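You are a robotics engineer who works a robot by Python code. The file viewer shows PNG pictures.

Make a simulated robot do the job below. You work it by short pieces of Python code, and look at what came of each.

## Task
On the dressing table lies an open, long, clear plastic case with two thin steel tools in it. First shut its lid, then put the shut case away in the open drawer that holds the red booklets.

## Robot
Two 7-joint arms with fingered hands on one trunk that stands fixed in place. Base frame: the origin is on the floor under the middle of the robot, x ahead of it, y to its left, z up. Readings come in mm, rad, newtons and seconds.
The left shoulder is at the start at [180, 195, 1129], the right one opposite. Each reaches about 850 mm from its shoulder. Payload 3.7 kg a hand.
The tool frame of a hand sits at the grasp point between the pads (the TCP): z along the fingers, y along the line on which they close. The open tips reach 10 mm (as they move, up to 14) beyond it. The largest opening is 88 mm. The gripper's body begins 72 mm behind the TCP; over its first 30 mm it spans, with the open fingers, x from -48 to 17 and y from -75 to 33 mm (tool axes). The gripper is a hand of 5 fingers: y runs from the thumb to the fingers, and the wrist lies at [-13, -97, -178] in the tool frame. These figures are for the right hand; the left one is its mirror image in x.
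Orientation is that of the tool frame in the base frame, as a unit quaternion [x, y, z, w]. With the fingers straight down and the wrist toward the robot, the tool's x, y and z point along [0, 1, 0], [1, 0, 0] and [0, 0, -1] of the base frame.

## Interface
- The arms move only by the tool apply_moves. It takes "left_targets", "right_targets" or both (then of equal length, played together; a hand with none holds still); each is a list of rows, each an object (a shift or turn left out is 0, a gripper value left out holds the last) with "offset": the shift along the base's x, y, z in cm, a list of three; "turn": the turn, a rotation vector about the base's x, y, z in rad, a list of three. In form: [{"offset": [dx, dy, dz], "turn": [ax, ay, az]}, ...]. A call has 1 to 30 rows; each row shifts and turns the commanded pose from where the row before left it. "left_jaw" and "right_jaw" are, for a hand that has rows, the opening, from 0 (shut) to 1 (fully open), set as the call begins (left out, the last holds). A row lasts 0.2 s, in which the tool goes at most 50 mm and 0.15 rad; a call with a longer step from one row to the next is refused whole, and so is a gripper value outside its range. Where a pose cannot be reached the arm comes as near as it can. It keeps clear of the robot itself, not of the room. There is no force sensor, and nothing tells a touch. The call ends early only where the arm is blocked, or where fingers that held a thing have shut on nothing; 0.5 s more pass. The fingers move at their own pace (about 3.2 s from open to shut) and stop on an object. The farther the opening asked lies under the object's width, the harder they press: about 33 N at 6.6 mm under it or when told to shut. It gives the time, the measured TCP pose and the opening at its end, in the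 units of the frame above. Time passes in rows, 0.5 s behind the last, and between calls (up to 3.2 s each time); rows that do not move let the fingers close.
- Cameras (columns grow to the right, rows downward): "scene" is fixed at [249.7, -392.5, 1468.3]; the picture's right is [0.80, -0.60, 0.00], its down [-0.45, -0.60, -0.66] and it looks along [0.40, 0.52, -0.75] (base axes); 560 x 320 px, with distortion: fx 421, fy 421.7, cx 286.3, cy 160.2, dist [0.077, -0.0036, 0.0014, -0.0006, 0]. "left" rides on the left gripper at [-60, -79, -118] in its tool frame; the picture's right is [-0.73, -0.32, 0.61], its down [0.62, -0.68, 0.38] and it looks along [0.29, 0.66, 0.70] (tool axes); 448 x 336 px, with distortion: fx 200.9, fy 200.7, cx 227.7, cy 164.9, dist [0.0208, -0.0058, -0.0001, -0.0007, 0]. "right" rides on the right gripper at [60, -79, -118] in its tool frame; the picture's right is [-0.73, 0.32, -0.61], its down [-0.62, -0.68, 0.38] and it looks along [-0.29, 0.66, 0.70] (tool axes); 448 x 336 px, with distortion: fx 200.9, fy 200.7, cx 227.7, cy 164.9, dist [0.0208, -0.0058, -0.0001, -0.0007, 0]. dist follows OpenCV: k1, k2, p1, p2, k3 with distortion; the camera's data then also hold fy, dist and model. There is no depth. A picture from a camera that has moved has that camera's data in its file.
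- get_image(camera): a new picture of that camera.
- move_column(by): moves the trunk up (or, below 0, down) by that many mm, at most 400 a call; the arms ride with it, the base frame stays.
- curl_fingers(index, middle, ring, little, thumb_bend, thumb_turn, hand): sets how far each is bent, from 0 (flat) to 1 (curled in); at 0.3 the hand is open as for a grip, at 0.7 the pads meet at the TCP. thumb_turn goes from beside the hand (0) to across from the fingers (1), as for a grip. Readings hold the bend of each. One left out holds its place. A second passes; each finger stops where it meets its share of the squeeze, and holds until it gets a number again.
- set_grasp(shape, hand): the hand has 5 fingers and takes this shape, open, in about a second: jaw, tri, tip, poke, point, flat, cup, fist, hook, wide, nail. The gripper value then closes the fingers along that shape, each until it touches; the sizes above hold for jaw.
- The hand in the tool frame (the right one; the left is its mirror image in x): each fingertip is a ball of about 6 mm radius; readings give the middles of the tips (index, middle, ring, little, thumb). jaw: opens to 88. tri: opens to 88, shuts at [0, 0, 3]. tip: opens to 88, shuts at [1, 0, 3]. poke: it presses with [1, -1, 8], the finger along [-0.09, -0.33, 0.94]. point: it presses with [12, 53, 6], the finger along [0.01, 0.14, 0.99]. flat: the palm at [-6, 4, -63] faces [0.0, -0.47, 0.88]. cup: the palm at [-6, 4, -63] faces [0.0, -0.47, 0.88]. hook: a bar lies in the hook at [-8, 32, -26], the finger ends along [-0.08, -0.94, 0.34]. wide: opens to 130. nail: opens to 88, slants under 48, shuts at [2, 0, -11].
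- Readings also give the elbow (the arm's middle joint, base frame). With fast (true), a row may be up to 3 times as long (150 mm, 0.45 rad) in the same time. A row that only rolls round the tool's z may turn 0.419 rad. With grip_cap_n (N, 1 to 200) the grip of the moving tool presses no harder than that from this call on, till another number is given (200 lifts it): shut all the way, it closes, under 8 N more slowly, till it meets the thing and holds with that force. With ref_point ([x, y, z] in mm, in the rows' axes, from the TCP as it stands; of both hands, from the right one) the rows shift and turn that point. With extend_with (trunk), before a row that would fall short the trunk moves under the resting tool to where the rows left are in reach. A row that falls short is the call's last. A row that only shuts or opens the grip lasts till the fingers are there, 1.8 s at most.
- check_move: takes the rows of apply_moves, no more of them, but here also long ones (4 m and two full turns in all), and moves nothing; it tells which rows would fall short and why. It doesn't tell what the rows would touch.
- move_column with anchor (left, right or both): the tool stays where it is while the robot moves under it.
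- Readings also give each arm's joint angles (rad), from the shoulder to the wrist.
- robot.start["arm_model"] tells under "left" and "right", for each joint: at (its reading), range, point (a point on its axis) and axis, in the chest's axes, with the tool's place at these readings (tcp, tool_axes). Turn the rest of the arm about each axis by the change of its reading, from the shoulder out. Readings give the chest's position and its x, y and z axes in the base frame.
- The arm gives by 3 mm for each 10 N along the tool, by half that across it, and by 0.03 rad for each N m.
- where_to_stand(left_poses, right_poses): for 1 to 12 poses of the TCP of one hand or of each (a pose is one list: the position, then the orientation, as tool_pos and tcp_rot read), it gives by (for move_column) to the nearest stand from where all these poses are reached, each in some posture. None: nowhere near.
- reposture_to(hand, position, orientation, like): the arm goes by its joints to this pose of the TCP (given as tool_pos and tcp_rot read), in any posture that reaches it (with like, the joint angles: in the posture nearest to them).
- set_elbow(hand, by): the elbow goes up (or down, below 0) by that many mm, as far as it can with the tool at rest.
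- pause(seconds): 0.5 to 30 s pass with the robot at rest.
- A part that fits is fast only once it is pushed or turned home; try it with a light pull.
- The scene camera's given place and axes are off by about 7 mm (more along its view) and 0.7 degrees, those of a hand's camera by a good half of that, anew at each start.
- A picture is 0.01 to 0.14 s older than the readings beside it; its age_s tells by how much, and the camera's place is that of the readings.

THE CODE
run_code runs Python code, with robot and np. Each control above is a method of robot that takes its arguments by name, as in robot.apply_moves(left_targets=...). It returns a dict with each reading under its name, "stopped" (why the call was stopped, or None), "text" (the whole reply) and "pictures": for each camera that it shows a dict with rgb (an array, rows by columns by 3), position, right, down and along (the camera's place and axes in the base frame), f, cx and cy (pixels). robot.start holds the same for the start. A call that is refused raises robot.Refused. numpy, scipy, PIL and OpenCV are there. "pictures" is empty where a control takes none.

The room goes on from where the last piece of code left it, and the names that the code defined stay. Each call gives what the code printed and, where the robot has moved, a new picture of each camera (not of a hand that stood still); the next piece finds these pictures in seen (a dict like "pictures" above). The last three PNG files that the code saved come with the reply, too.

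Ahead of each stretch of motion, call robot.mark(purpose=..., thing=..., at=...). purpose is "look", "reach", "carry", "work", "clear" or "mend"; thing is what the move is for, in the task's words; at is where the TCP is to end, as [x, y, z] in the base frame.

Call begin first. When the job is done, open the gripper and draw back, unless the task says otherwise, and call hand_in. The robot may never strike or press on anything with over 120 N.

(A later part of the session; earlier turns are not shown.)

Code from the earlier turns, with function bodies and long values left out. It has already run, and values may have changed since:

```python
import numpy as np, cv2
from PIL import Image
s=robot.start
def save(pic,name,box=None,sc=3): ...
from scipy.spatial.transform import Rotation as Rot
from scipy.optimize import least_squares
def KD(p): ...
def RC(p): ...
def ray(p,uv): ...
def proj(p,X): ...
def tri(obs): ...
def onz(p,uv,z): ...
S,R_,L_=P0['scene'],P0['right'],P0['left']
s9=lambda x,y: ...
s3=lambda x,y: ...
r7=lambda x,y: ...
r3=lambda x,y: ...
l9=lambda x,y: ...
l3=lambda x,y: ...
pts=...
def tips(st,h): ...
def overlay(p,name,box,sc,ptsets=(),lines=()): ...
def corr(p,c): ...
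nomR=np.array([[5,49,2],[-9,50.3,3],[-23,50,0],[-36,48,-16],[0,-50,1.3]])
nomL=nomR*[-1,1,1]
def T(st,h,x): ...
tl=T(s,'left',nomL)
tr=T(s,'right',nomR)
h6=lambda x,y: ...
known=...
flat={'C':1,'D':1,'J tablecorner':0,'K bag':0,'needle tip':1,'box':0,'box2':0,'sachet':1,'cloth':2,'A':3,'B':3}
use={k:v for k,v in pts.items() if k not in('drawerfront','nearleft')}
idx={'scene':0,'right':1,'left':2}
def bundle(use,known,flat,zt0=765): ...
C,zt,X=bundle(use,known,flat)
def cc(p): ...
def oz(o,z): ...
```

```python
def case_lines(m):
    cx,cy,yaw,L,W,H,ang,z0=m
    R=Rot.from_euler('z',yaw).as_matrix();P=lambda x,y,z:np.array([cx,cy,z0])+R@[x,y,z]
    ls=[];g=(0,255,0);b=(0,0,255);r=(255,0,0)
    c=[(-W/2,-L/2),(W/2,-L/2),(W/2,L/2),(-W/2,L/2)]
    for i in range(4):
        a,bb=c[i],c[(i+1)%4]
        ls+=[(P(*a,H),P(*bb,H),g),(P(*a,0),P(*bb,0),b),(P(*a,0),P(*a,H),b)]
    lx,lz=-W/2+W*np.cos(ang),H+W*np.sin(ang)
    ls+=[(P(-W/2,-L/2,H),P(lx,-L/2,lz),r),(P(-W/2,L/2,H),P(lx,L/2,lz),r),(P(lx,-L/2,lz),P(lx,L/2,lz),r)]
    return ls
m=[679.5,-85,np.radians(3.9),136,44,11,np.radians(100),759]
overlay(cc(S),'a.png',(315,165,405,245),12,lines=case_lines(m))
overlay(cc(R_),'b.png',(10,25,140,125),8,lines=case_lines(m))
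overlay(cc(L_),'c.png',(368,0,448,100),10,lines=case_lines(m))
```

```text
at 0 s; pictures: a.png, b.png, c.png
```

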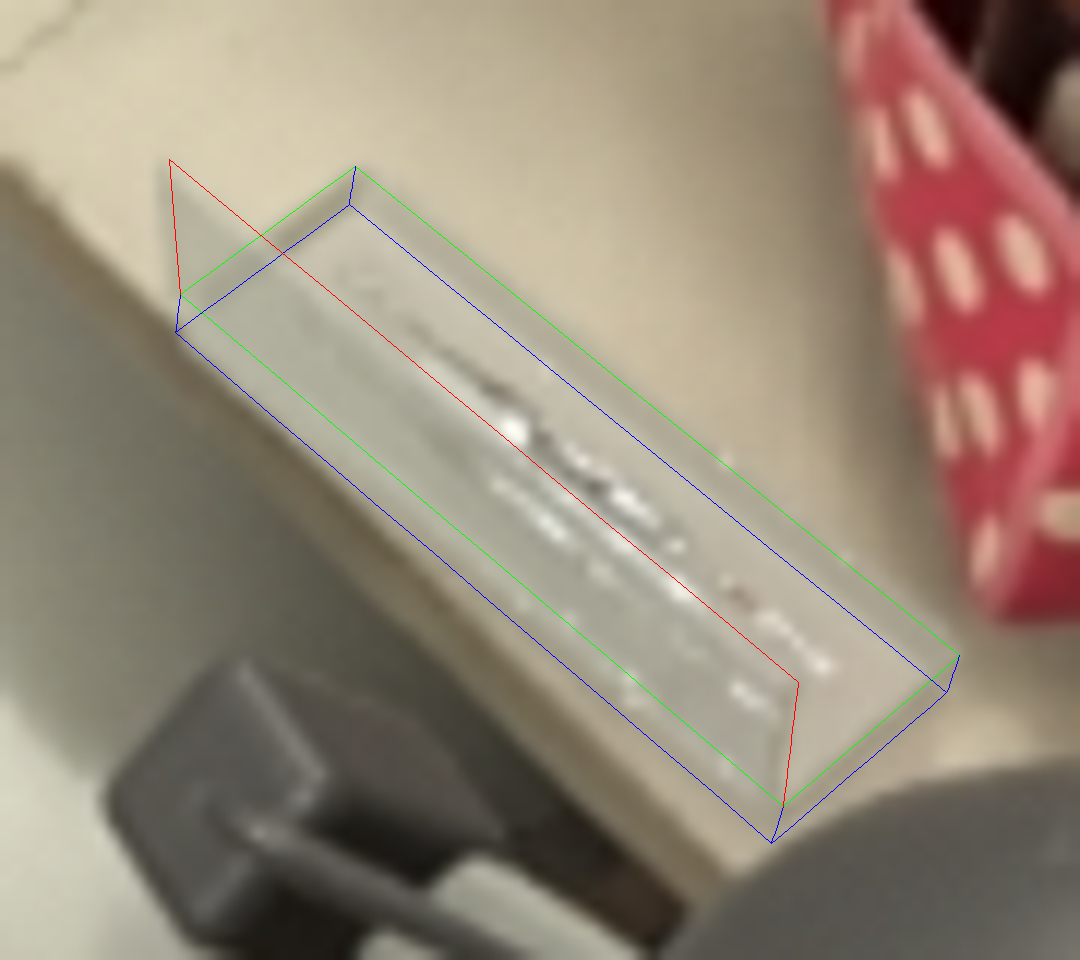

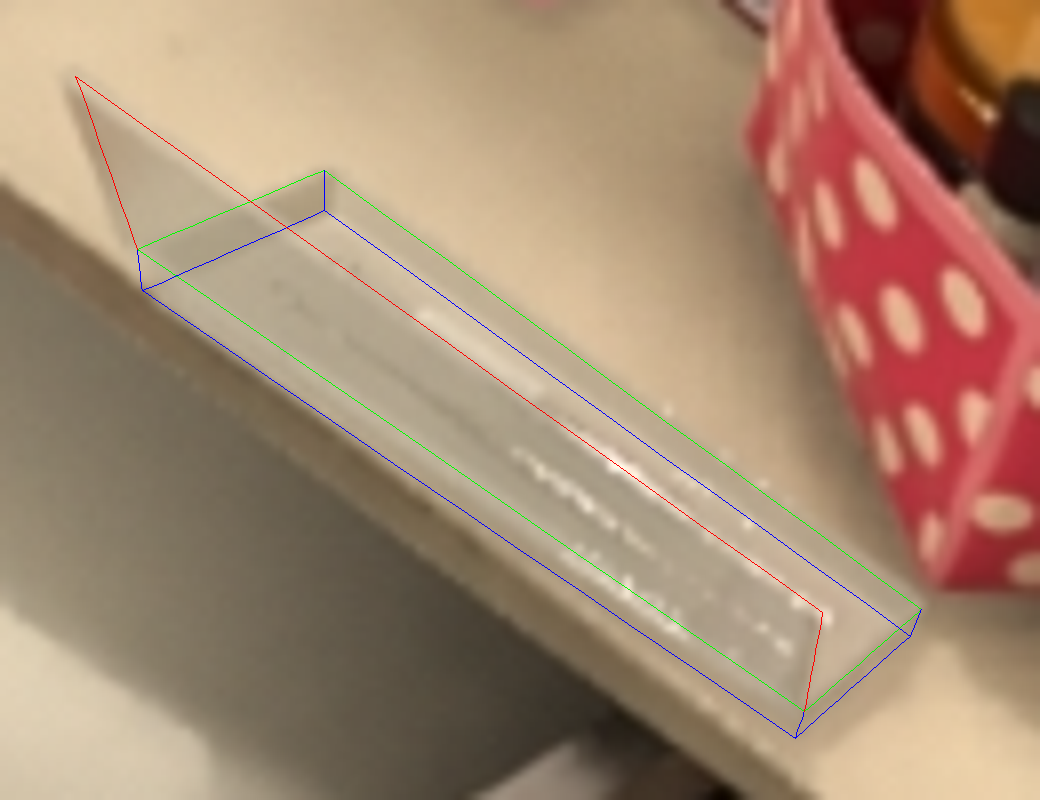

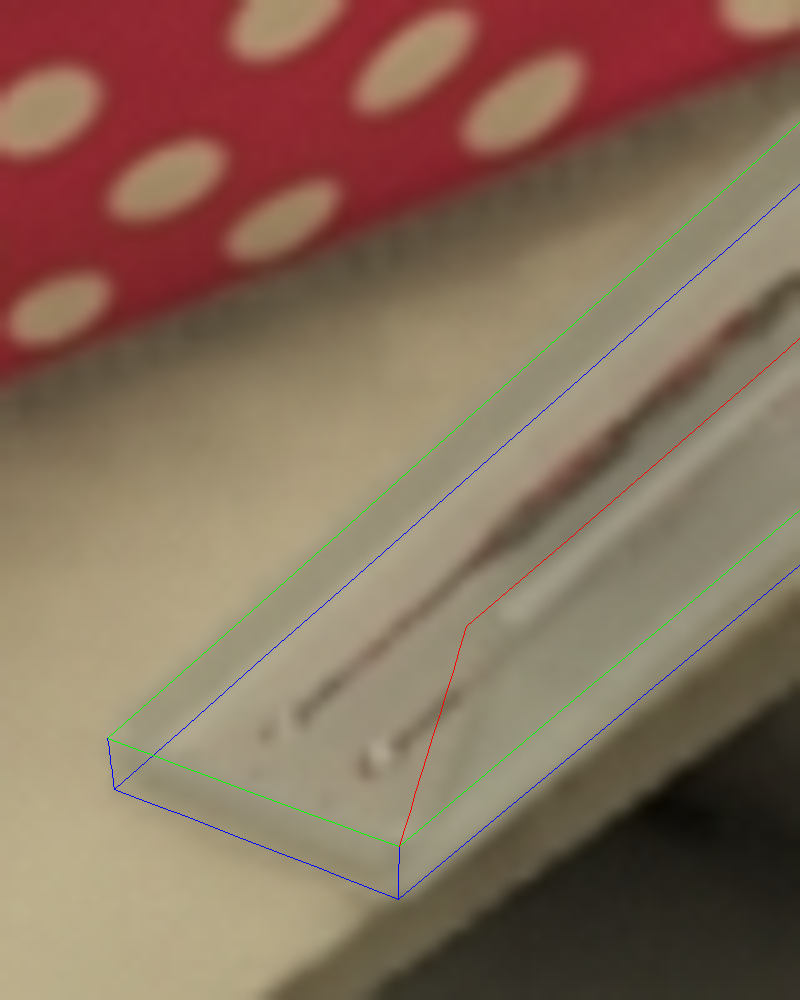

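```python
yaw=np.radians(3.9)
p0=np.array(s['left_tool_pos'])
way=[[611,-91,810],[650,-89,809],[686,-86,778],[679,-86,800],[679,-86,773],[670,-80,810],[565,-28,800],[565,-28,655],[565,-28,850]]
rows=[];q=p0
for i,w in enumerate(way):
    rows.append({'offset':list((np.array(w)-q)/10),'turn':[0,0,yaw if i==0 else (-yaw if i==6 else 0)]});q=np.array(w)
r=robot.check_move(left_targets=rows);print(r['text'])
save(S,'a.png',(190,140,370,320),6)
```

```text
every row is in reach
left fingertips at the last pose, as now bent (base frame): [[615.0, -33.0, 847.0], [616.0, -19.0, 846.0], [616.0, -5.0, 849.0], [614.0, 8.0, 865.0], [516.0, -28.0, 848.0]]
at 0 s; pictures: scene, a.png
```

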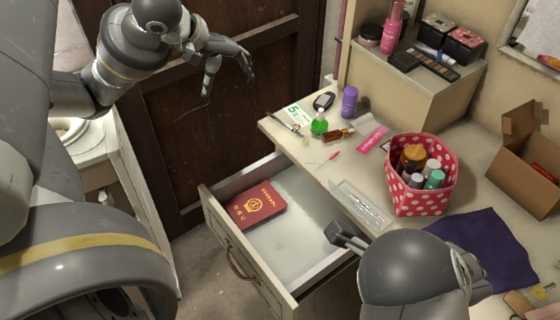

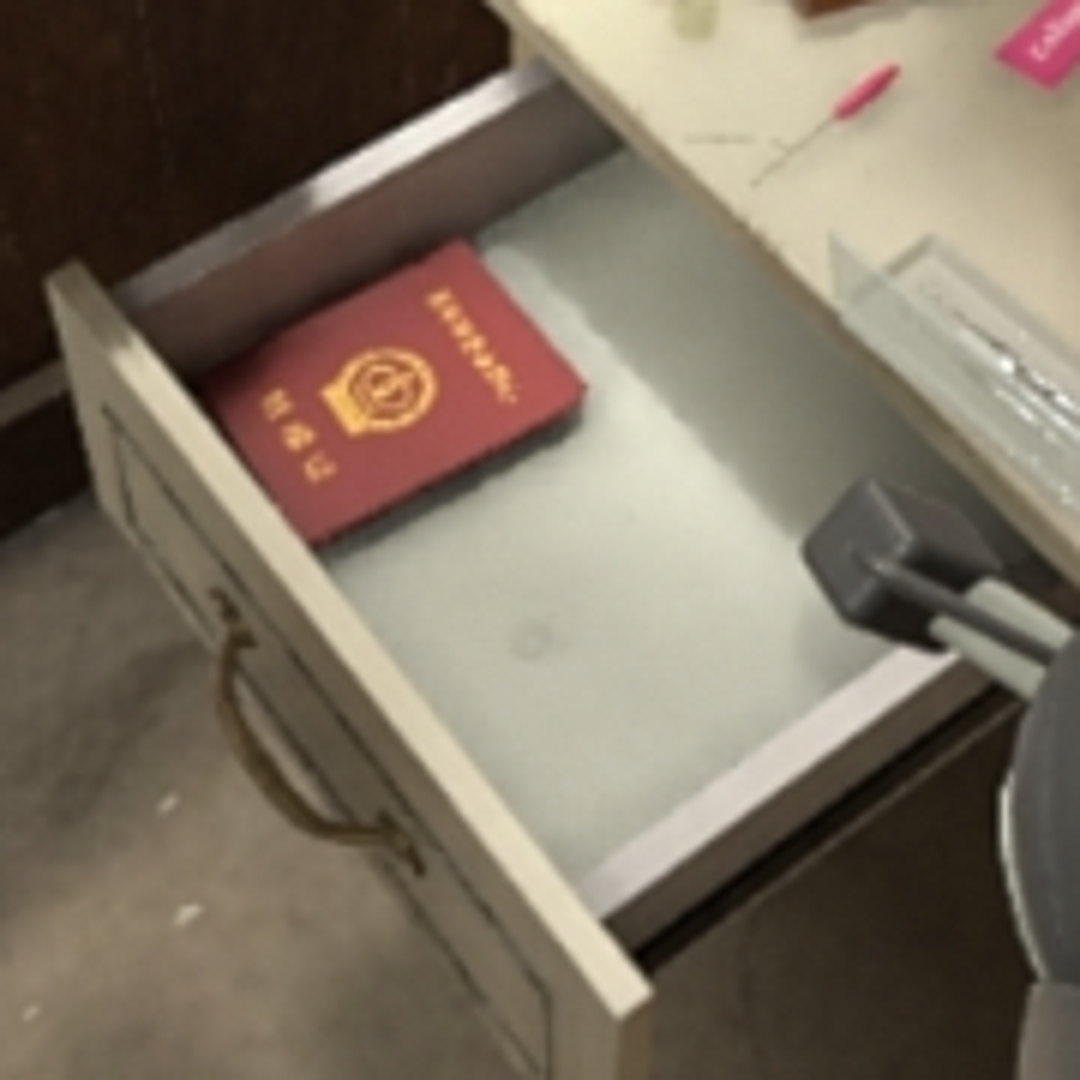

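```python
def ony(p,uv,y):
    o,d=ray(p,uv);return o+d*(y-o[1])/d[1]
s6=lambda x,y:(S,(190+x/6-.5,140+y/6-.5))
print('floor',ony(cc(S),s6(480,232)[1],159),ony(cc(S),s6(625,148)[1],159))
from scipy.interpolate import CubicSpline
Rdown=Rot.from_matrix(np.array([[0,1,0],[1,0,0],[0,0,-1.]]).T)
cmd={'p':np.array(s['left_tool_pos'],float),'R':Rot.from_quat(s['left_tcp_rot'])}
def show(r):
    for k in('stopped','t','left_tool_pos','left_tcp_rot','left_finger_gap','left_bend','left_fingertips','left_joint angles','left_elbow','right_tool_pos','chest position'): print(k,np.array(r[k]).tolist())
    print('cmd',cmd['p'])
def play(P,R=None,jaw=None,**kw):
    P=np.array(P,float);n=len(P)
    rv=np.zeros(3) if R is None else (R*cmd['R'].inv()).as_rotvec()
    D=np.diff(np.vstack([cmd['p'],P]),axis=0);w=np.linalg.norm(D,axis=1);w=w/w.sum() if w.sum()>0 else np.ones(n)/n
    rows=[{'offset':(D[i]/10).tolist(),'turn':(rv*w[i]).tolist()} for i in range(n)]
    if jaw is not None: kw['left_jaw']=jaw
    r=robot.apply_moves(left_targets=rows,**kw)
    cmd['p']=P[-1].copy()
    if R is not None: cmd['R']=R
    show(r);return r
def path(way,n):
    W=np.vstack([cmd['p'],np.array(way,float)]);d=np.r_[0,np.cumsum(np.linalg.norm(np.diff(W,axis=0),axis=1))]
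    t=np.arange(1,n+1)/n;e=.5-.5*np.cos(np.pi*t)
    return CubicSpline(d,W,bc_type='natural')(e*d[-1])
def CP(u,v,z): return np.array([m[0]+u*np.cos(m[2])-v*np.sin(m[2]),m[1]+u*np.sin(m[2])+v*np.cos(m[2]),z])
Rg=Rot.from_euler('z',m[2])*Rdown
tgt=CP(-68,-2,810)
robot.mark(purpose='reach',thing='lid of the clear plastic case',at=tgt.tolist())
r1=play(path([[575,40,872],tgt],16),Rg,jaw=0.0)
```

```text
floor [622.3 159.  653.4] [698.7 159.  653.8]
stopped None
t 3.7
left_tool_pos [612.9, -90.7, 809.6]
left_tcp_rot [0.682, 0.731, 0.0, -0.002]
left_finger_gap 0.1
left_bend [0.7, 0.72, 0.71, 0.71, 0.72, 1.0]
left_fingertips [[-4.7, 2.3, 3.3], [9.8, 0.8, 3.0], [22.3, 1.8, 0.2], [36.0, 4.5, -9.9], [0.9, -3.2, 1.1]]
left_joint angles [1.222, 0.077, -1.131, 1.737, 0.127, -1.758, 1.199]
left_elbow [421.1, 194.9, 898.0]
right_tool_pos [504.7, -319.2, 1003.2]
chest position [162.5, -0.0, 1137.9]
cmd [611.8 -91.6 810. ]
at 4 s; pictures: scene, left
```

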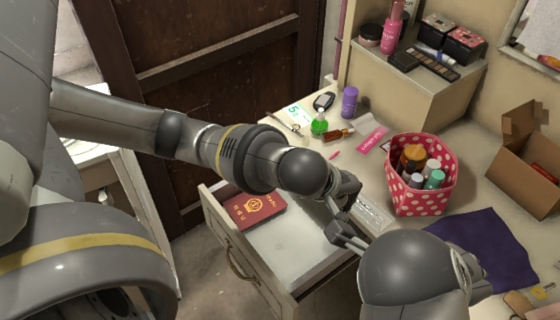

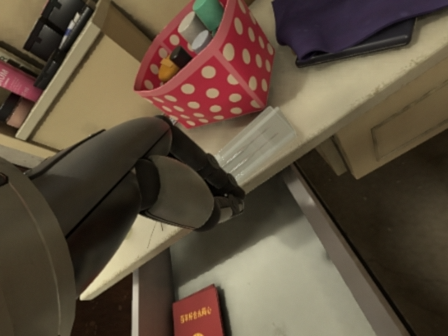

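```python
def grab():
    out={}
    for n in('scene','left','right'):
        p=robot.get_image(camera=n)['pictures'][n];p['cam']=n;out[n]=p
    return out
P1=grab()
overlay(cc(P1['left']),'a.png',(195,85,315,215),8,[(tips(r1,'left'),6,(255,255,0))],lines=case_lines(m))
overlay(cc(P1['right']),'b.png',(0,0,150,150),7,[(tips(r1,'left'),6,(255,255,0))],lines=case_lines(m))
save(P1['left'],'c.png',None,3.5)
```

```text
at 4 s; pictures: a.png, b.png, c.png
```

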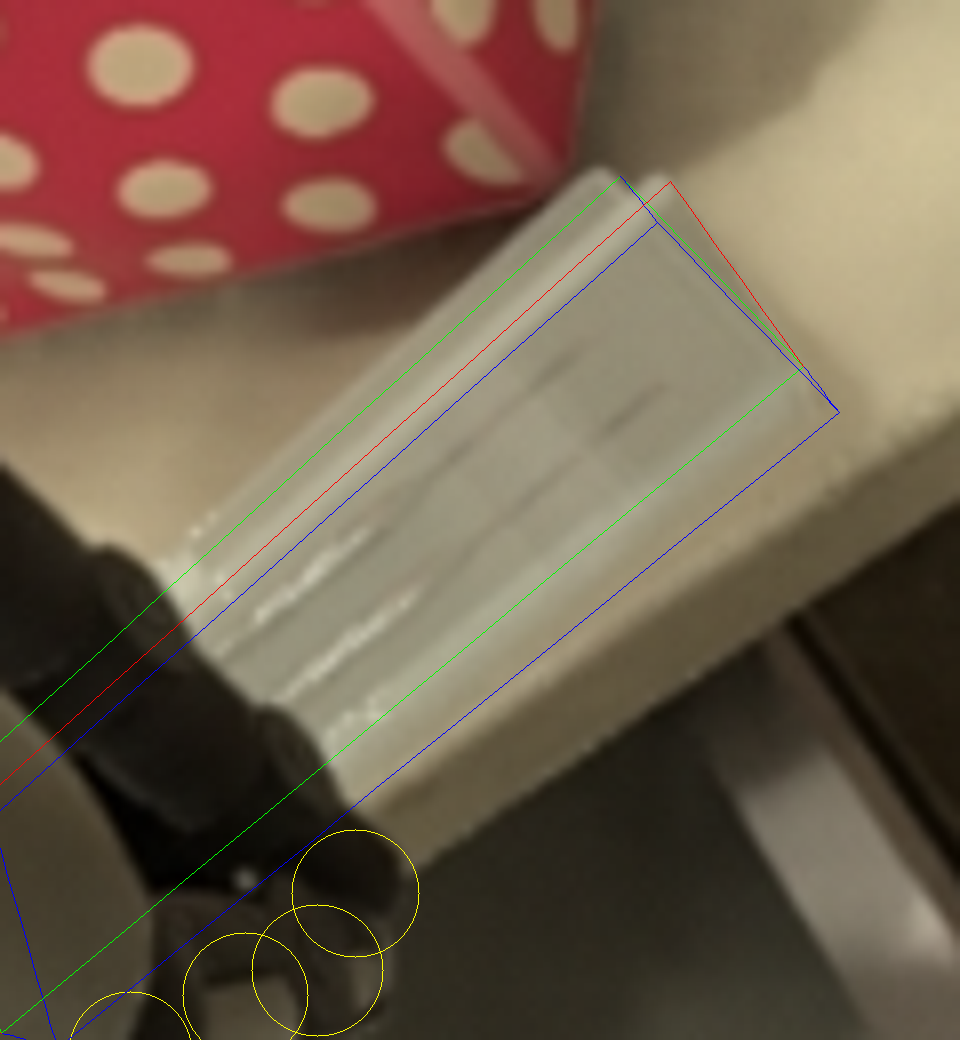

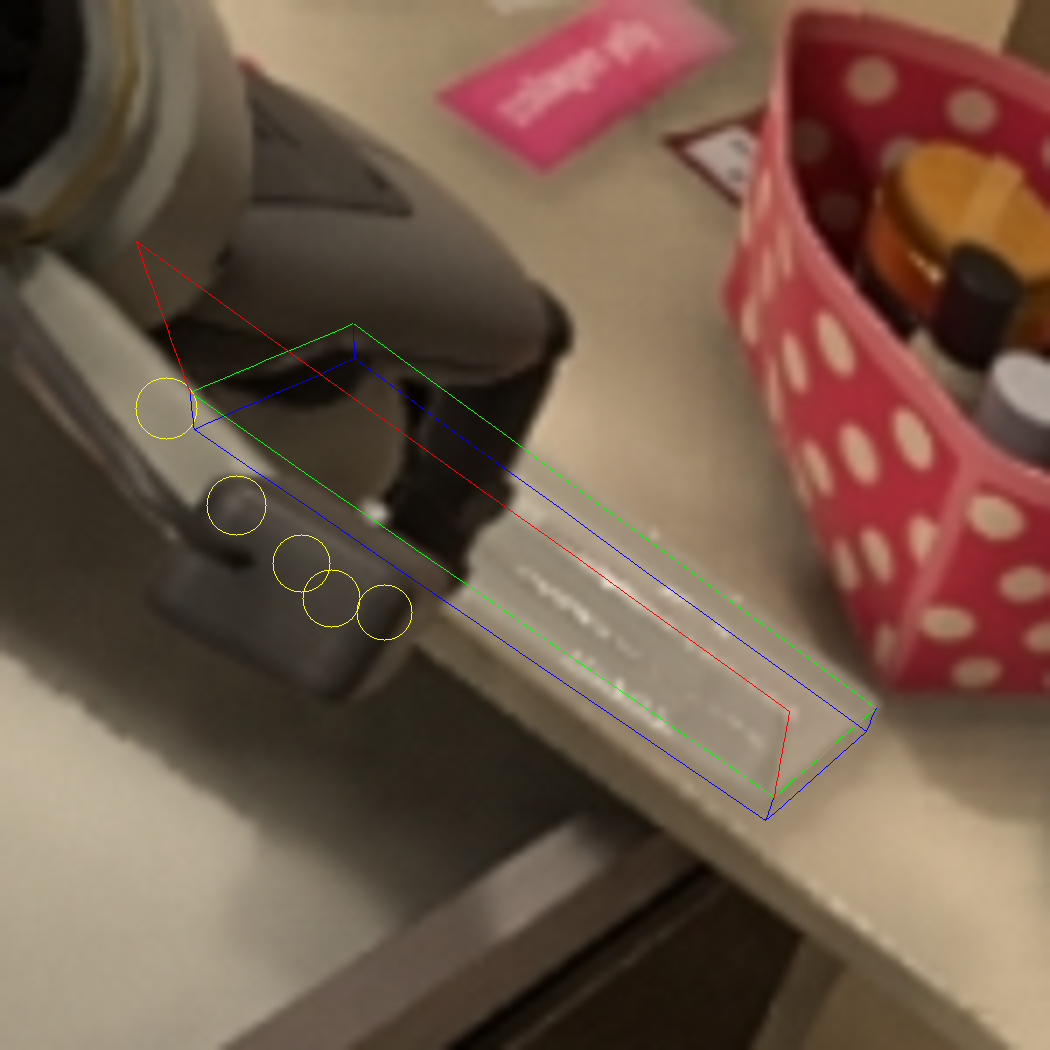

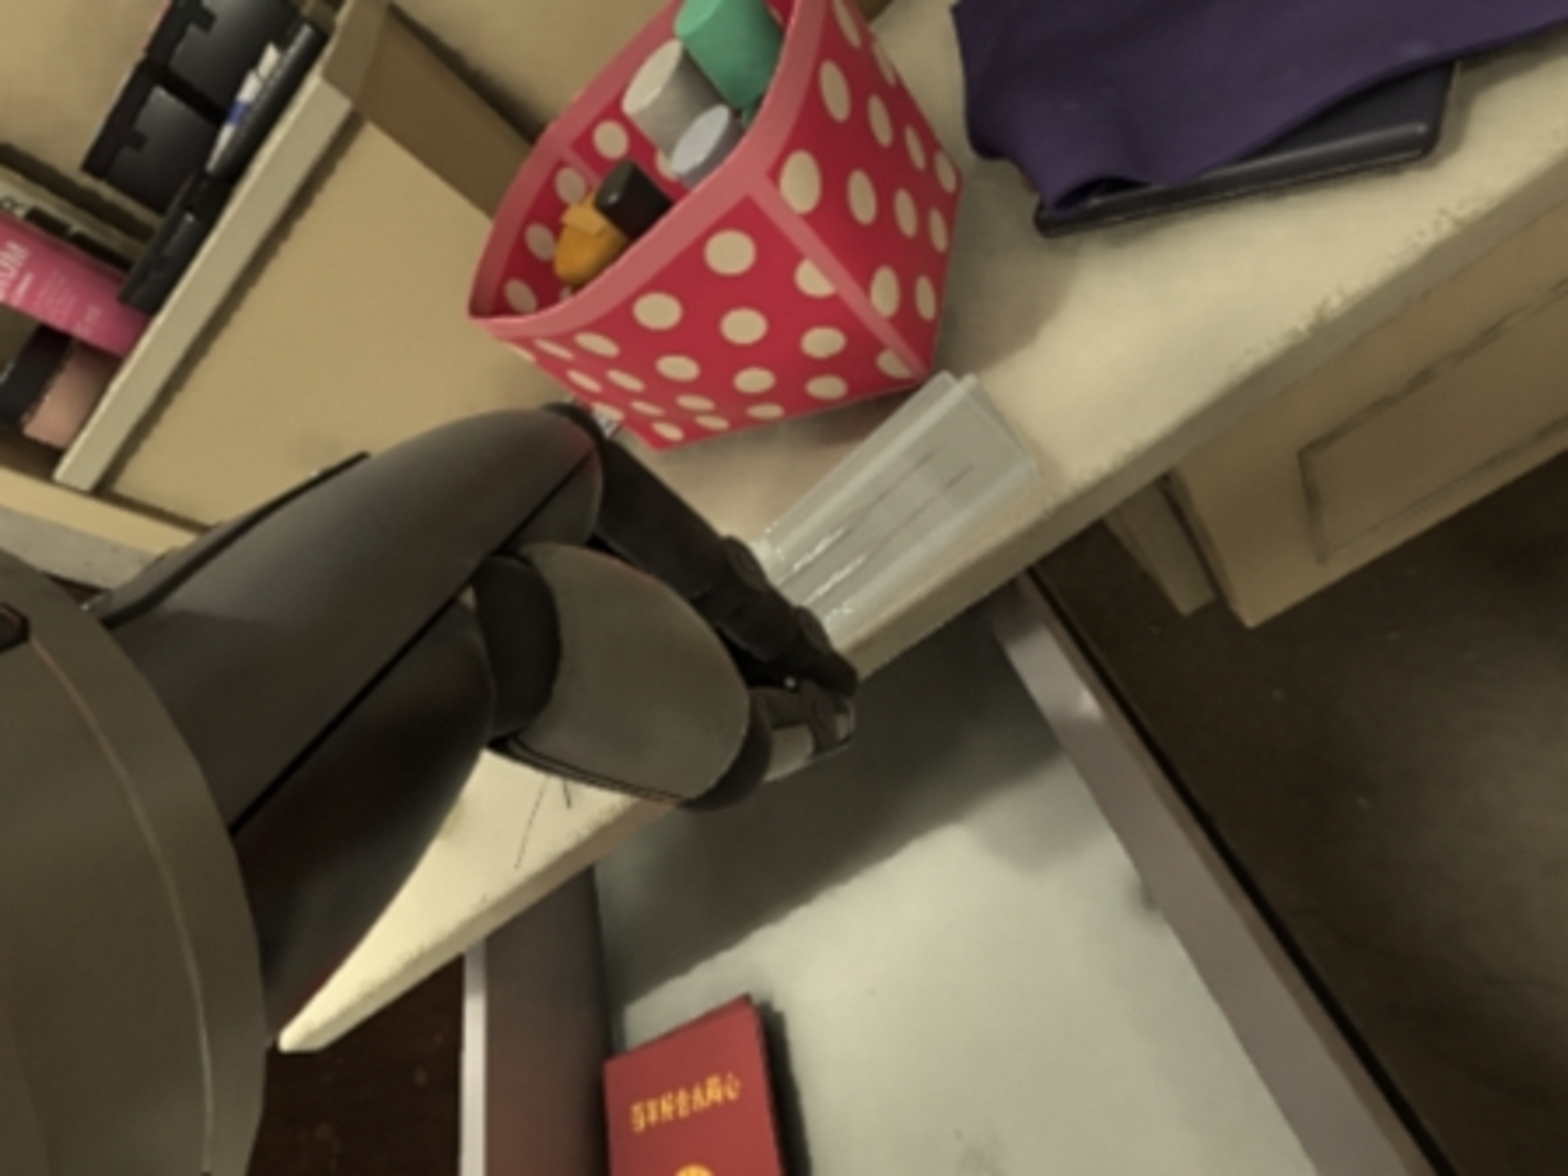

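```python
L1=P1['left'];a3=lambda x,y:(L1,(x/3.5-.5,y/3.5-.5));a8=lambda x,y:(L1,(195+x/8-.5,85+y/8-.5))
use2={k:list(v) for k,v in use.items()}
use2['J tablecorner'].append(a3(278,1049));use2['needle tip'].append(a3(568,806));use2['L book'].append(a3(749,996));use2['L2 book'].append(a3(605,1062))
use2['H farright'].append(a8(603,164));use2['G lidright'].append(a8(662,170))
use2['bagL']=[l3(1197,172),a3(661,450)]
use2['d1']=[s9(988,400),r7(985,455),a3(800,182)]
use2['d2']=[s9(945,520),r7(946,552),a3(885,290)]
use2['d3']=[s9(1062,470),r7(1037,510),a3(862,197)]
use2['d4']=[s9(987,575),r7(979,602),a3(926,297)]
use2['e1']=[l3(1238,135),a3(667,431)]
use2['e2']=[l3(1309,107),a3(712,422)]
use2['e3']=[l3(1386,76),a3(765,412)]
use2['e4']=[l3(1469,36),a3(826,387)]
use2['e5']=[l3(1432,21),a3(754,380)]
flat2=dict(flat,bagL=0)
C,zt,X=bundle(use2,known,flat2)
print('edge',[oz(o,zt) for o in (a3(850,640),a3(1100,478),a3(1560,172),a3(450,935),l9(300,985),r7(920,905))])
print('drawer R wall top',[oz(o,720) for o in (a3(1000,635),a3(1320,1172),r3(0,600))])
print('drawer L floor',ony(cc(L1),a3(600,900)[1],159),'L wall top',oz(a3(485,1000),720))
```

```text
cost 37.53734232099248 zt 761.9978137365931 1.2907417274740876
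[[-1.8 -1.6  1.2  0.6  0.5 -0.4]
 [-0.1  1.3  2.8  0.2 -0.1  0.2]
 [-1.6  3.1  5.  -0.  -0.1  0.1]]
A [748.2  55.7 763.6] [1.5 1.2 1.5] [[0.1, -0.1], [-0.2, -0.3], [0.2, -0.4]]
B [711.9  50.9 764.5] [1.4 1.1 1.4] [[0.0, -0.1], [-0.2, 0.0], [-0.0, -0.3]]
C [787.7  13.  763.6] [1.6 1.2 1.5] [[0.4, -0.2], [-0.1, 0.2], [0.1, 0.4]]
D [783.2  38.8 763.2] [1.6 1.2 1.5] [[-0.3, -0.2], [-0.1, 0.6], [-0.3, -0.3]]
E farleft [697.  -16.2 772.1] [1.4 1.1 1.6] [[-0.5, 0.2], [-0.1, 0.4], [-0.4, -0.5]]
F lidleft [643.2 -21.1 819.8] [1.2 1.1 1.5] [[0.6, -0.4], [0.5, -0.8], [0.7, 1.3]]
G lidright [ 651.7 -154.8  817.9] [2.4 0.8 2.6] [[-0.4, -0.1], [0.3, 0.1], [-0.0, 0.0]]
H farright [ 707.5 -150.6  772.9] [3.  0.9 3.1] [[0.3, -0.3], [-0.5, 0.3], [0.0, -0.1]]
I nearright [ 662.7 -152.8  767.7] [10.8  5.4 16.7] [[0.1, 0.3], [-0.1, -0.3]]
J tablecorner [654.4 250.  762.4] [1.4 1.3 1.4] [[-0.6, -0.2], [0.1, -0.1], [0.2, -0.1]]
K bag [ 723.  -145.8  762. ] [1.8 1.  1.6] [[0.1, 0.1], [-0.1, -0.0]]
L book [604.1  60.2 667.6] [1.5 1.4 1.9] [[0.5, 0.5], [-0.8, -0.9], [0.2, 1.6]]
L2 book [610.4 150.  667.8] [1.5 1.4 1.7] [[0.3, -0.0], [0.2, 0.4], [-0.2, -0.2]]
needle tip [667.2  45.5 762.8] [1.2 1.1 1.3] [[-0.0, -0.5], [0.2, 0.1], [0.0, -0.1]]
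cloth [ 889.8 -241.8  763.9] [2.6 1.2 1.6] [[-0.1, 0.2], [0.2, -0.3]]
box [ 939.  -315.1  762.1] [3.  1.4 1.6] [[0.1, 0.3], [-0.2, -0.4]]
box2 [ 954.  -182.5  762. ] [2.9 1.3 1.6] [[0.0, -0.0], [-0.0, 0.1]]
sachet [833.4  12.8 763.8] [1.8 1.2 1.5] [[0.2, 0.2], [0.0, 0.2], [-0.1, 0.3]]
bagL [800.6 -32.8 761.8] [1.6 1.2 1.4] [[0.0, -0.1], [-0.1, 0.0]]
d1 [ 726.9 -150.5  835.8] [2.6 0.9 1.9] [[-0.4, 0.6], [0.7, -1.1], [0.1, 0.1]]
d2 [ 728.1 -150.5  794. ] [2.8 0.9 2.5] [[-0.1, -0.0], [0.1, 0.0], [0.0, 0.0]]
d3 [ 747.1 -161.1  810. ] [2.7 0.9 2.1] [[-0.3, -0.5], [0.2, 0.5], [-0.0, -0.0]]
d4 [ 739.6 -159.   773.5] [2.9 0.9 2.7] [[0.2, -0.1], [-0.3, -0.0], [0.1, -0.0]]
e1 [787.3 -47.8 774.5] [1.6 1.1 1.6] [[-0.0, -0.0], [0.0, 0.0]]
e2 [769.7 -69.5 774.3] [1.6 1.1 1.6] [[-0.0, -0.0], [0.0, 0.0]]
e3 [753.  -91.4 773.2] [1.6 1.  1.6] [[0.1, 0.2], [-0.1, -0.2]]
e4 [ 740.6 -115.7  772.4] [1.5 1.  1.6] [[-0.0, -0.0], [0.0, 0.0]]
e5 [ 741.4 -100.5  793.4] [1.5 1.  1.5] [[-0.1, -0.1], [0.1, 0.1]]
edge [array([654.9, -83.2, 762. ]), array([ 650.9, -163.8,  762. ]), array([ 647.6, -264.2,  762. ]), array([651.3, 119.6, 762. ]), array([653.2,  19.1, 762. ]), array([ 652.6, -206.9,  762. ])]
drawer R wall top [array([ 652.4, -114.1,  720. ]), array([ 516.9, -114.5,  720. ]), array([ 508.2, -115. ,  720. ])]
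drawer L floor [687.4 159.  654.3] L wall top [641.6 161.3 720. ]
at 4 s; pictures: none, as the robot has not moved
```

```python
R1=P1['right'];b7=lambda x,y:(R1,(x/7-.5,y/7-.5))
tt=lambda o:tri([(cc(p),uv) for p,uv in o])
k,e=tt([a3(570,412),b7(555,315)]);print('knuckle',k,e,(k-np.array(r1['left_tool_pos'])))
print('corner top',tt([a3(742,150),s9(965,340),r7(970,385)]))
for z in (845,852):
    print(z,'L1',[oz(o,z) for o in (a3(742,150),a3(690,195),a3(640,243),a3(600,280),a3(555,310),a3(515,319),a3(475,317))])
    print(z,'R',[oz(o,z) for o in (b7(965,455),b7(900,370),b7(850,290),b7(805,220),b7(783,140),b7(785,70),b7(790,15))])
    print(z,'S',[oz(o,z) for o in (s9(955,345),s9(900,275),s9(850,205),s9(810,140),s9(795,70),s9(795,0))])
```

```text
knuckle [649.8 -97.5 873.1] [1.0, 1.0] [36.9 -6.8 63.5]
corner top (array([ 721.3, -144.1,  853.7]), [0.8, 1.2, 1.4])
845 L1 [array([ 744.3, -143.9,  845. ]), array([ 750.1, -125.5,  845. ]), array([ 753.8, -105.4,  845. ]), array([757.6, -88.1, 845. ]), array([769. , -67.4, 845. ]), array([792. , -47.1, 845. ]), array([828.6, -22.4, 845. ])]
845 R [array([ 727.9, -139.4,  845. ]), array([ 735.3, -115.8,  845. ]), array([745. , -94.8, 845. ]), array([753.1, -76.3, 845. ]), array([770.3, -57.2, 845. ]), array([791.8, -41.3, 845. ]), array([810.5, -28.3, 845. ])]
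845 S [array([ 727. , -139.8,  845. ]), array([ 731.8, -120.2,  845. ]), array([ 737.6, -100.6,  845. ]), array([744.2, -82.6, 845. ]), array([756.6, -66.3, 845. ]), array([772.1, -51.5, 845. ])]
852 L1 [array([ 726. , -144.7,  852. ]), array([ 731.3, -127.9,  852. ]), array([ 734.6, -109.7,  852. ]), array([738.1, -93.9, 852. ]), array([748.5, -75.1, 852. ]), array([769.4, -56.6, 852. ]), array([802.8, -34.1, 852. ])]
852 R [array([ 720.2, -142.5,  852. ]), array([ 727.4, -119.5,  852. ]), array([736.8, -99. , 852. ]), array([744.8, -81.1, 852. ]), array([761.4, -62.5, 852. ]), array([782.4, -46.9, 852. ]), array([800.7, -34.3, 852. ])]
852 S [array([ 721.6, -142.6,  852. ]), array([ 726.3, -123.3,  852. ]), array([ 732.1, -103.9,  852. ]), array([738.7, -86.1, 852. ]), array([750.9, -70. , 852. ]), array([766.3, -55.3, 852. ])]
at 4 s; pictures: none, as the robot has not moved
```

```python
m=[680,-85,np.radians(4.0),135.5,45,11.5,np.radians(101),761]
def Rt(deg): return Rot.from_euler('z',m[2])*Rot.from_euler('y',-np.radians(deg))*Rdown
robot.mark(purpose='work',thing='shut the lid of the clear plastic case',at=CP(13,4,780).tolist())
r2=play(path([CP(-38,1,812),CP(-22,3,811.5),CP(-9,4,808.5)],9),Rt(8))
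P2=grab()
m2=list(m);m2[6]=np.radians(55)
overlay(cc(P2['left']),'a.png',(195,100,345,260),6,lines=case_lines(m2))
overlay(cc(P2['right']),'b.png',(0,0,150,150),7,lines=case_lines(m2))
save(P2['left'],'c.png',(195,100,345,260),6)
```

```text
stopped None
t 6.0
left_tool_pos [671.7, -83.2, 806.9]
left_tcp_rot [0.681, 0.729, 0.05, 0.045]
left_finger_gap 0.1
left_bend [0.7, 0.71, 0.71, 0.71, 0.68, 1.0]
left_fingertips [[-5.5, 3.0, 3.8], [9.8, 0.8, 3.0], [22.3, 1.8, 0.2], [36.0, 4.5, -9.9], [1.1, -3.3, 0.5]]
left_joint angles [1.271, 0.098, -1.147, 1.611, 0.052, -1.581, 1.194]
left_elbow [432.0, 199.5, 911.2]
right_tool_pos [504.7, -319.2, 1003.2]
chest position [162.5, -0.0, 1137.9]
cmd [670.7 -81.6 808.5]
at 6 s; pictures: scene, left, a.png, b.png, c.png
```

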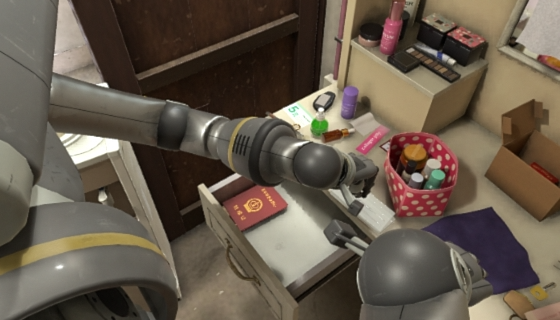

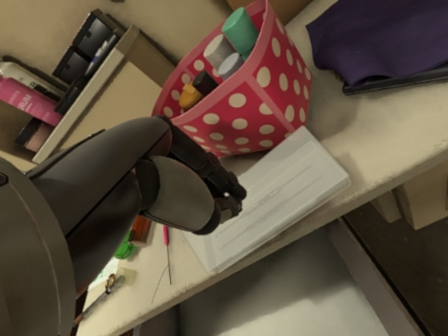

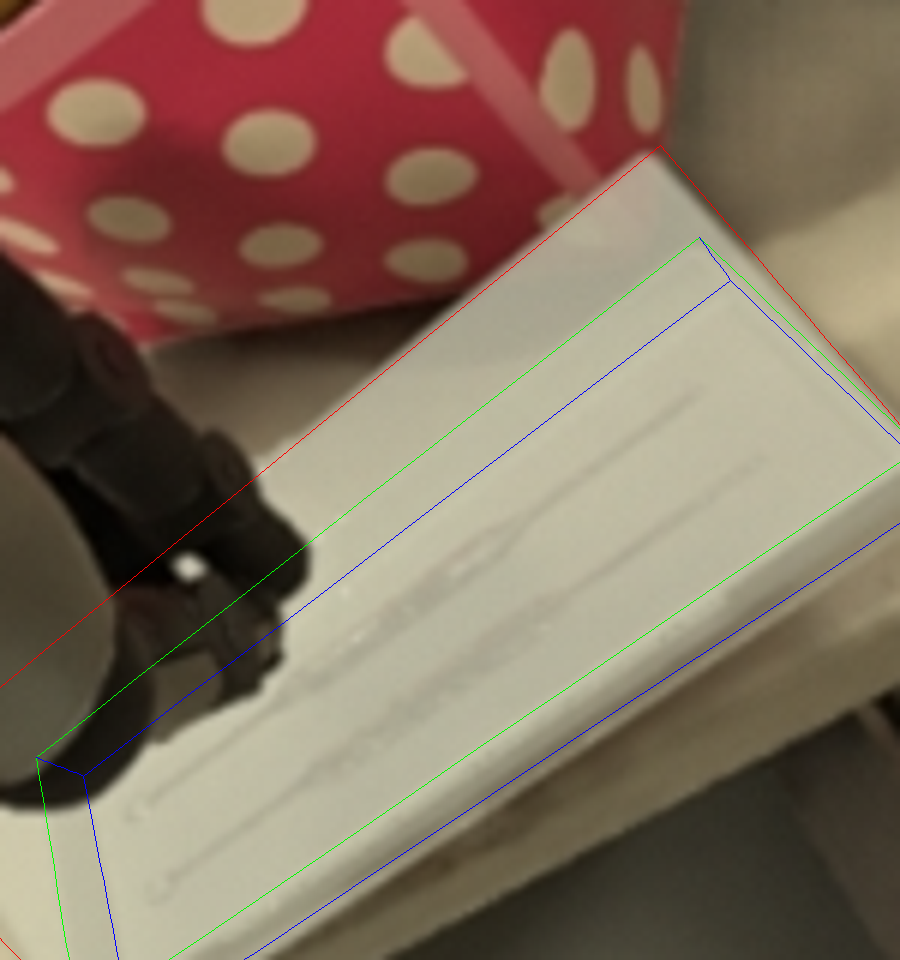

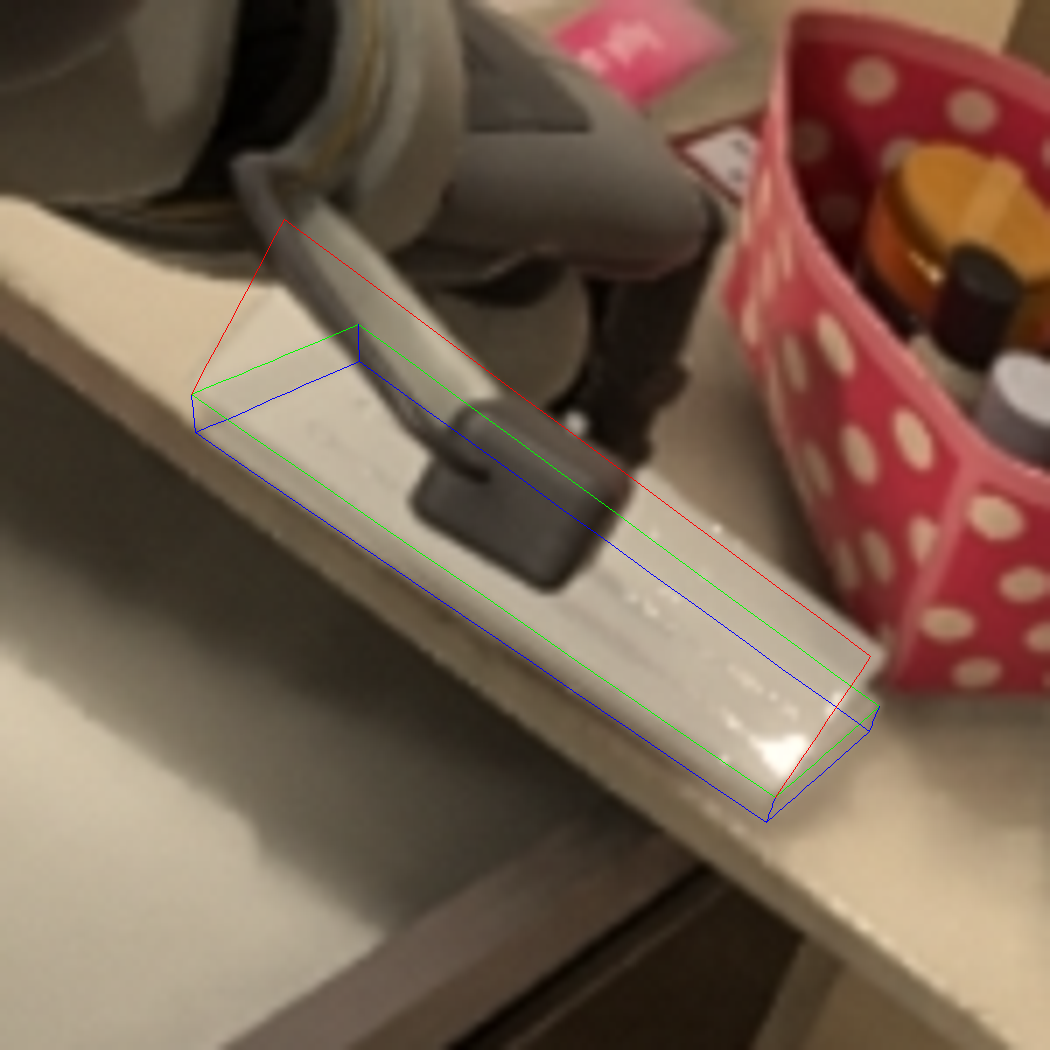

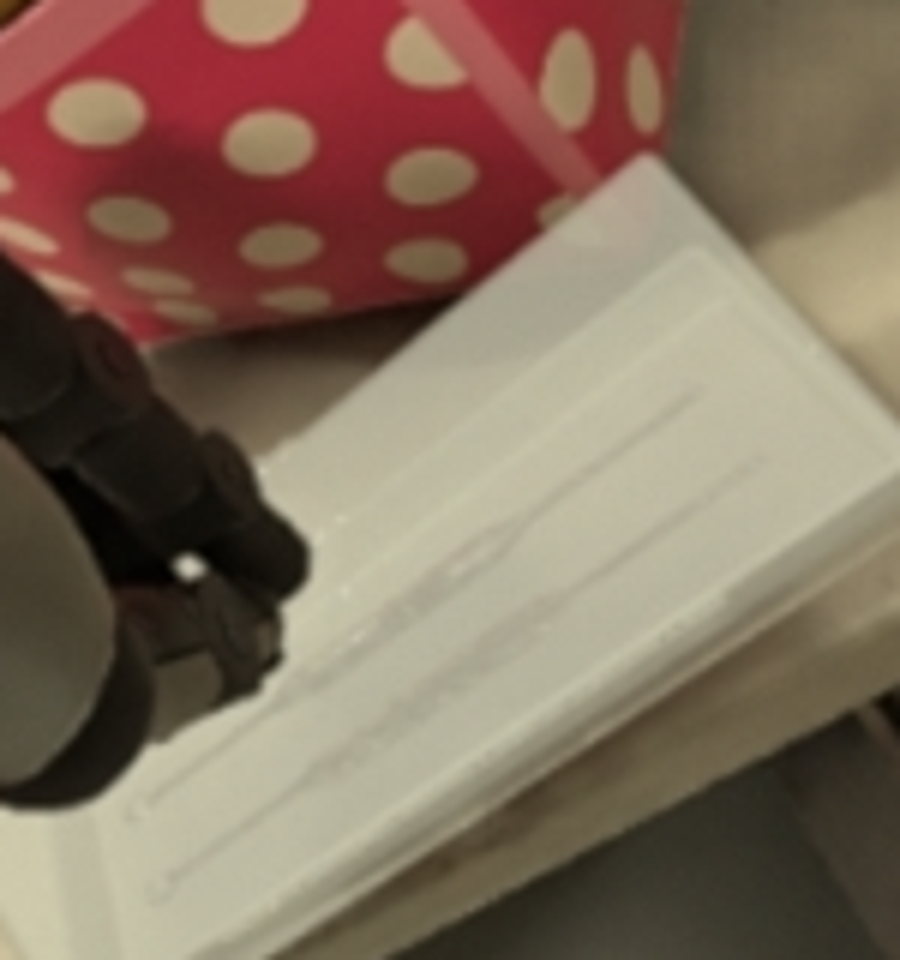

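```python
r3=play(path([CP(3,4,799.5),CP(10,4,790),CP(12.5,4,783),CP(13,4,779.5)],9),Rt(12))
P3=grab()
m2=list(m);m2[6]=0
overlay(cc(P3['left']),'a.png',(150,90,390,300),5,lines=case_lines(m2))
save(P3['right'],'b.png',(10,30,140,130),8)
save(P3['left'],'c.png',(150,90,390,300),5)
print(tips(r3,'left'))
```

```text
stopped None
t 8.4
left_tool_pos [695.4, -81.9, 785.9]
left_tcp_rot [0.678, 0.727, 0.078, 0.077]
left_finger_gap 0.1
left_bend [0.71, 0.73, 0.72, 0.72, 0.77, 1.0]
left_fingertips [[-6.0, 0.4, 3.5], [9.7, -1.2, 0.6], [23.1, -1.0, -0.2], [36.6, 0.4, -9.7], [1.8, 4.2, -1.4]]
left_joint angles [1.253, 0.094, -1.173, 1.515, -0.045, -1.447, 1.232]
left_elbow [427.9, 200.5, 904.8]
right_tool_pos [505.1, -319.1, 1002.7]
chest position [161.6, -0.7, 1138.6]
cmd [692.7 -80.1 779.5]
[[697.  -87.8 782.6]
 [693.7 -72.3 785. ]
 [692.8 -58.9 785.7]
 [691.2 -45.4 795.2]
 [699.1 -79.8 788.2]]
at 9 s; pictures: scene, left, a.png, b.png, c.png
```

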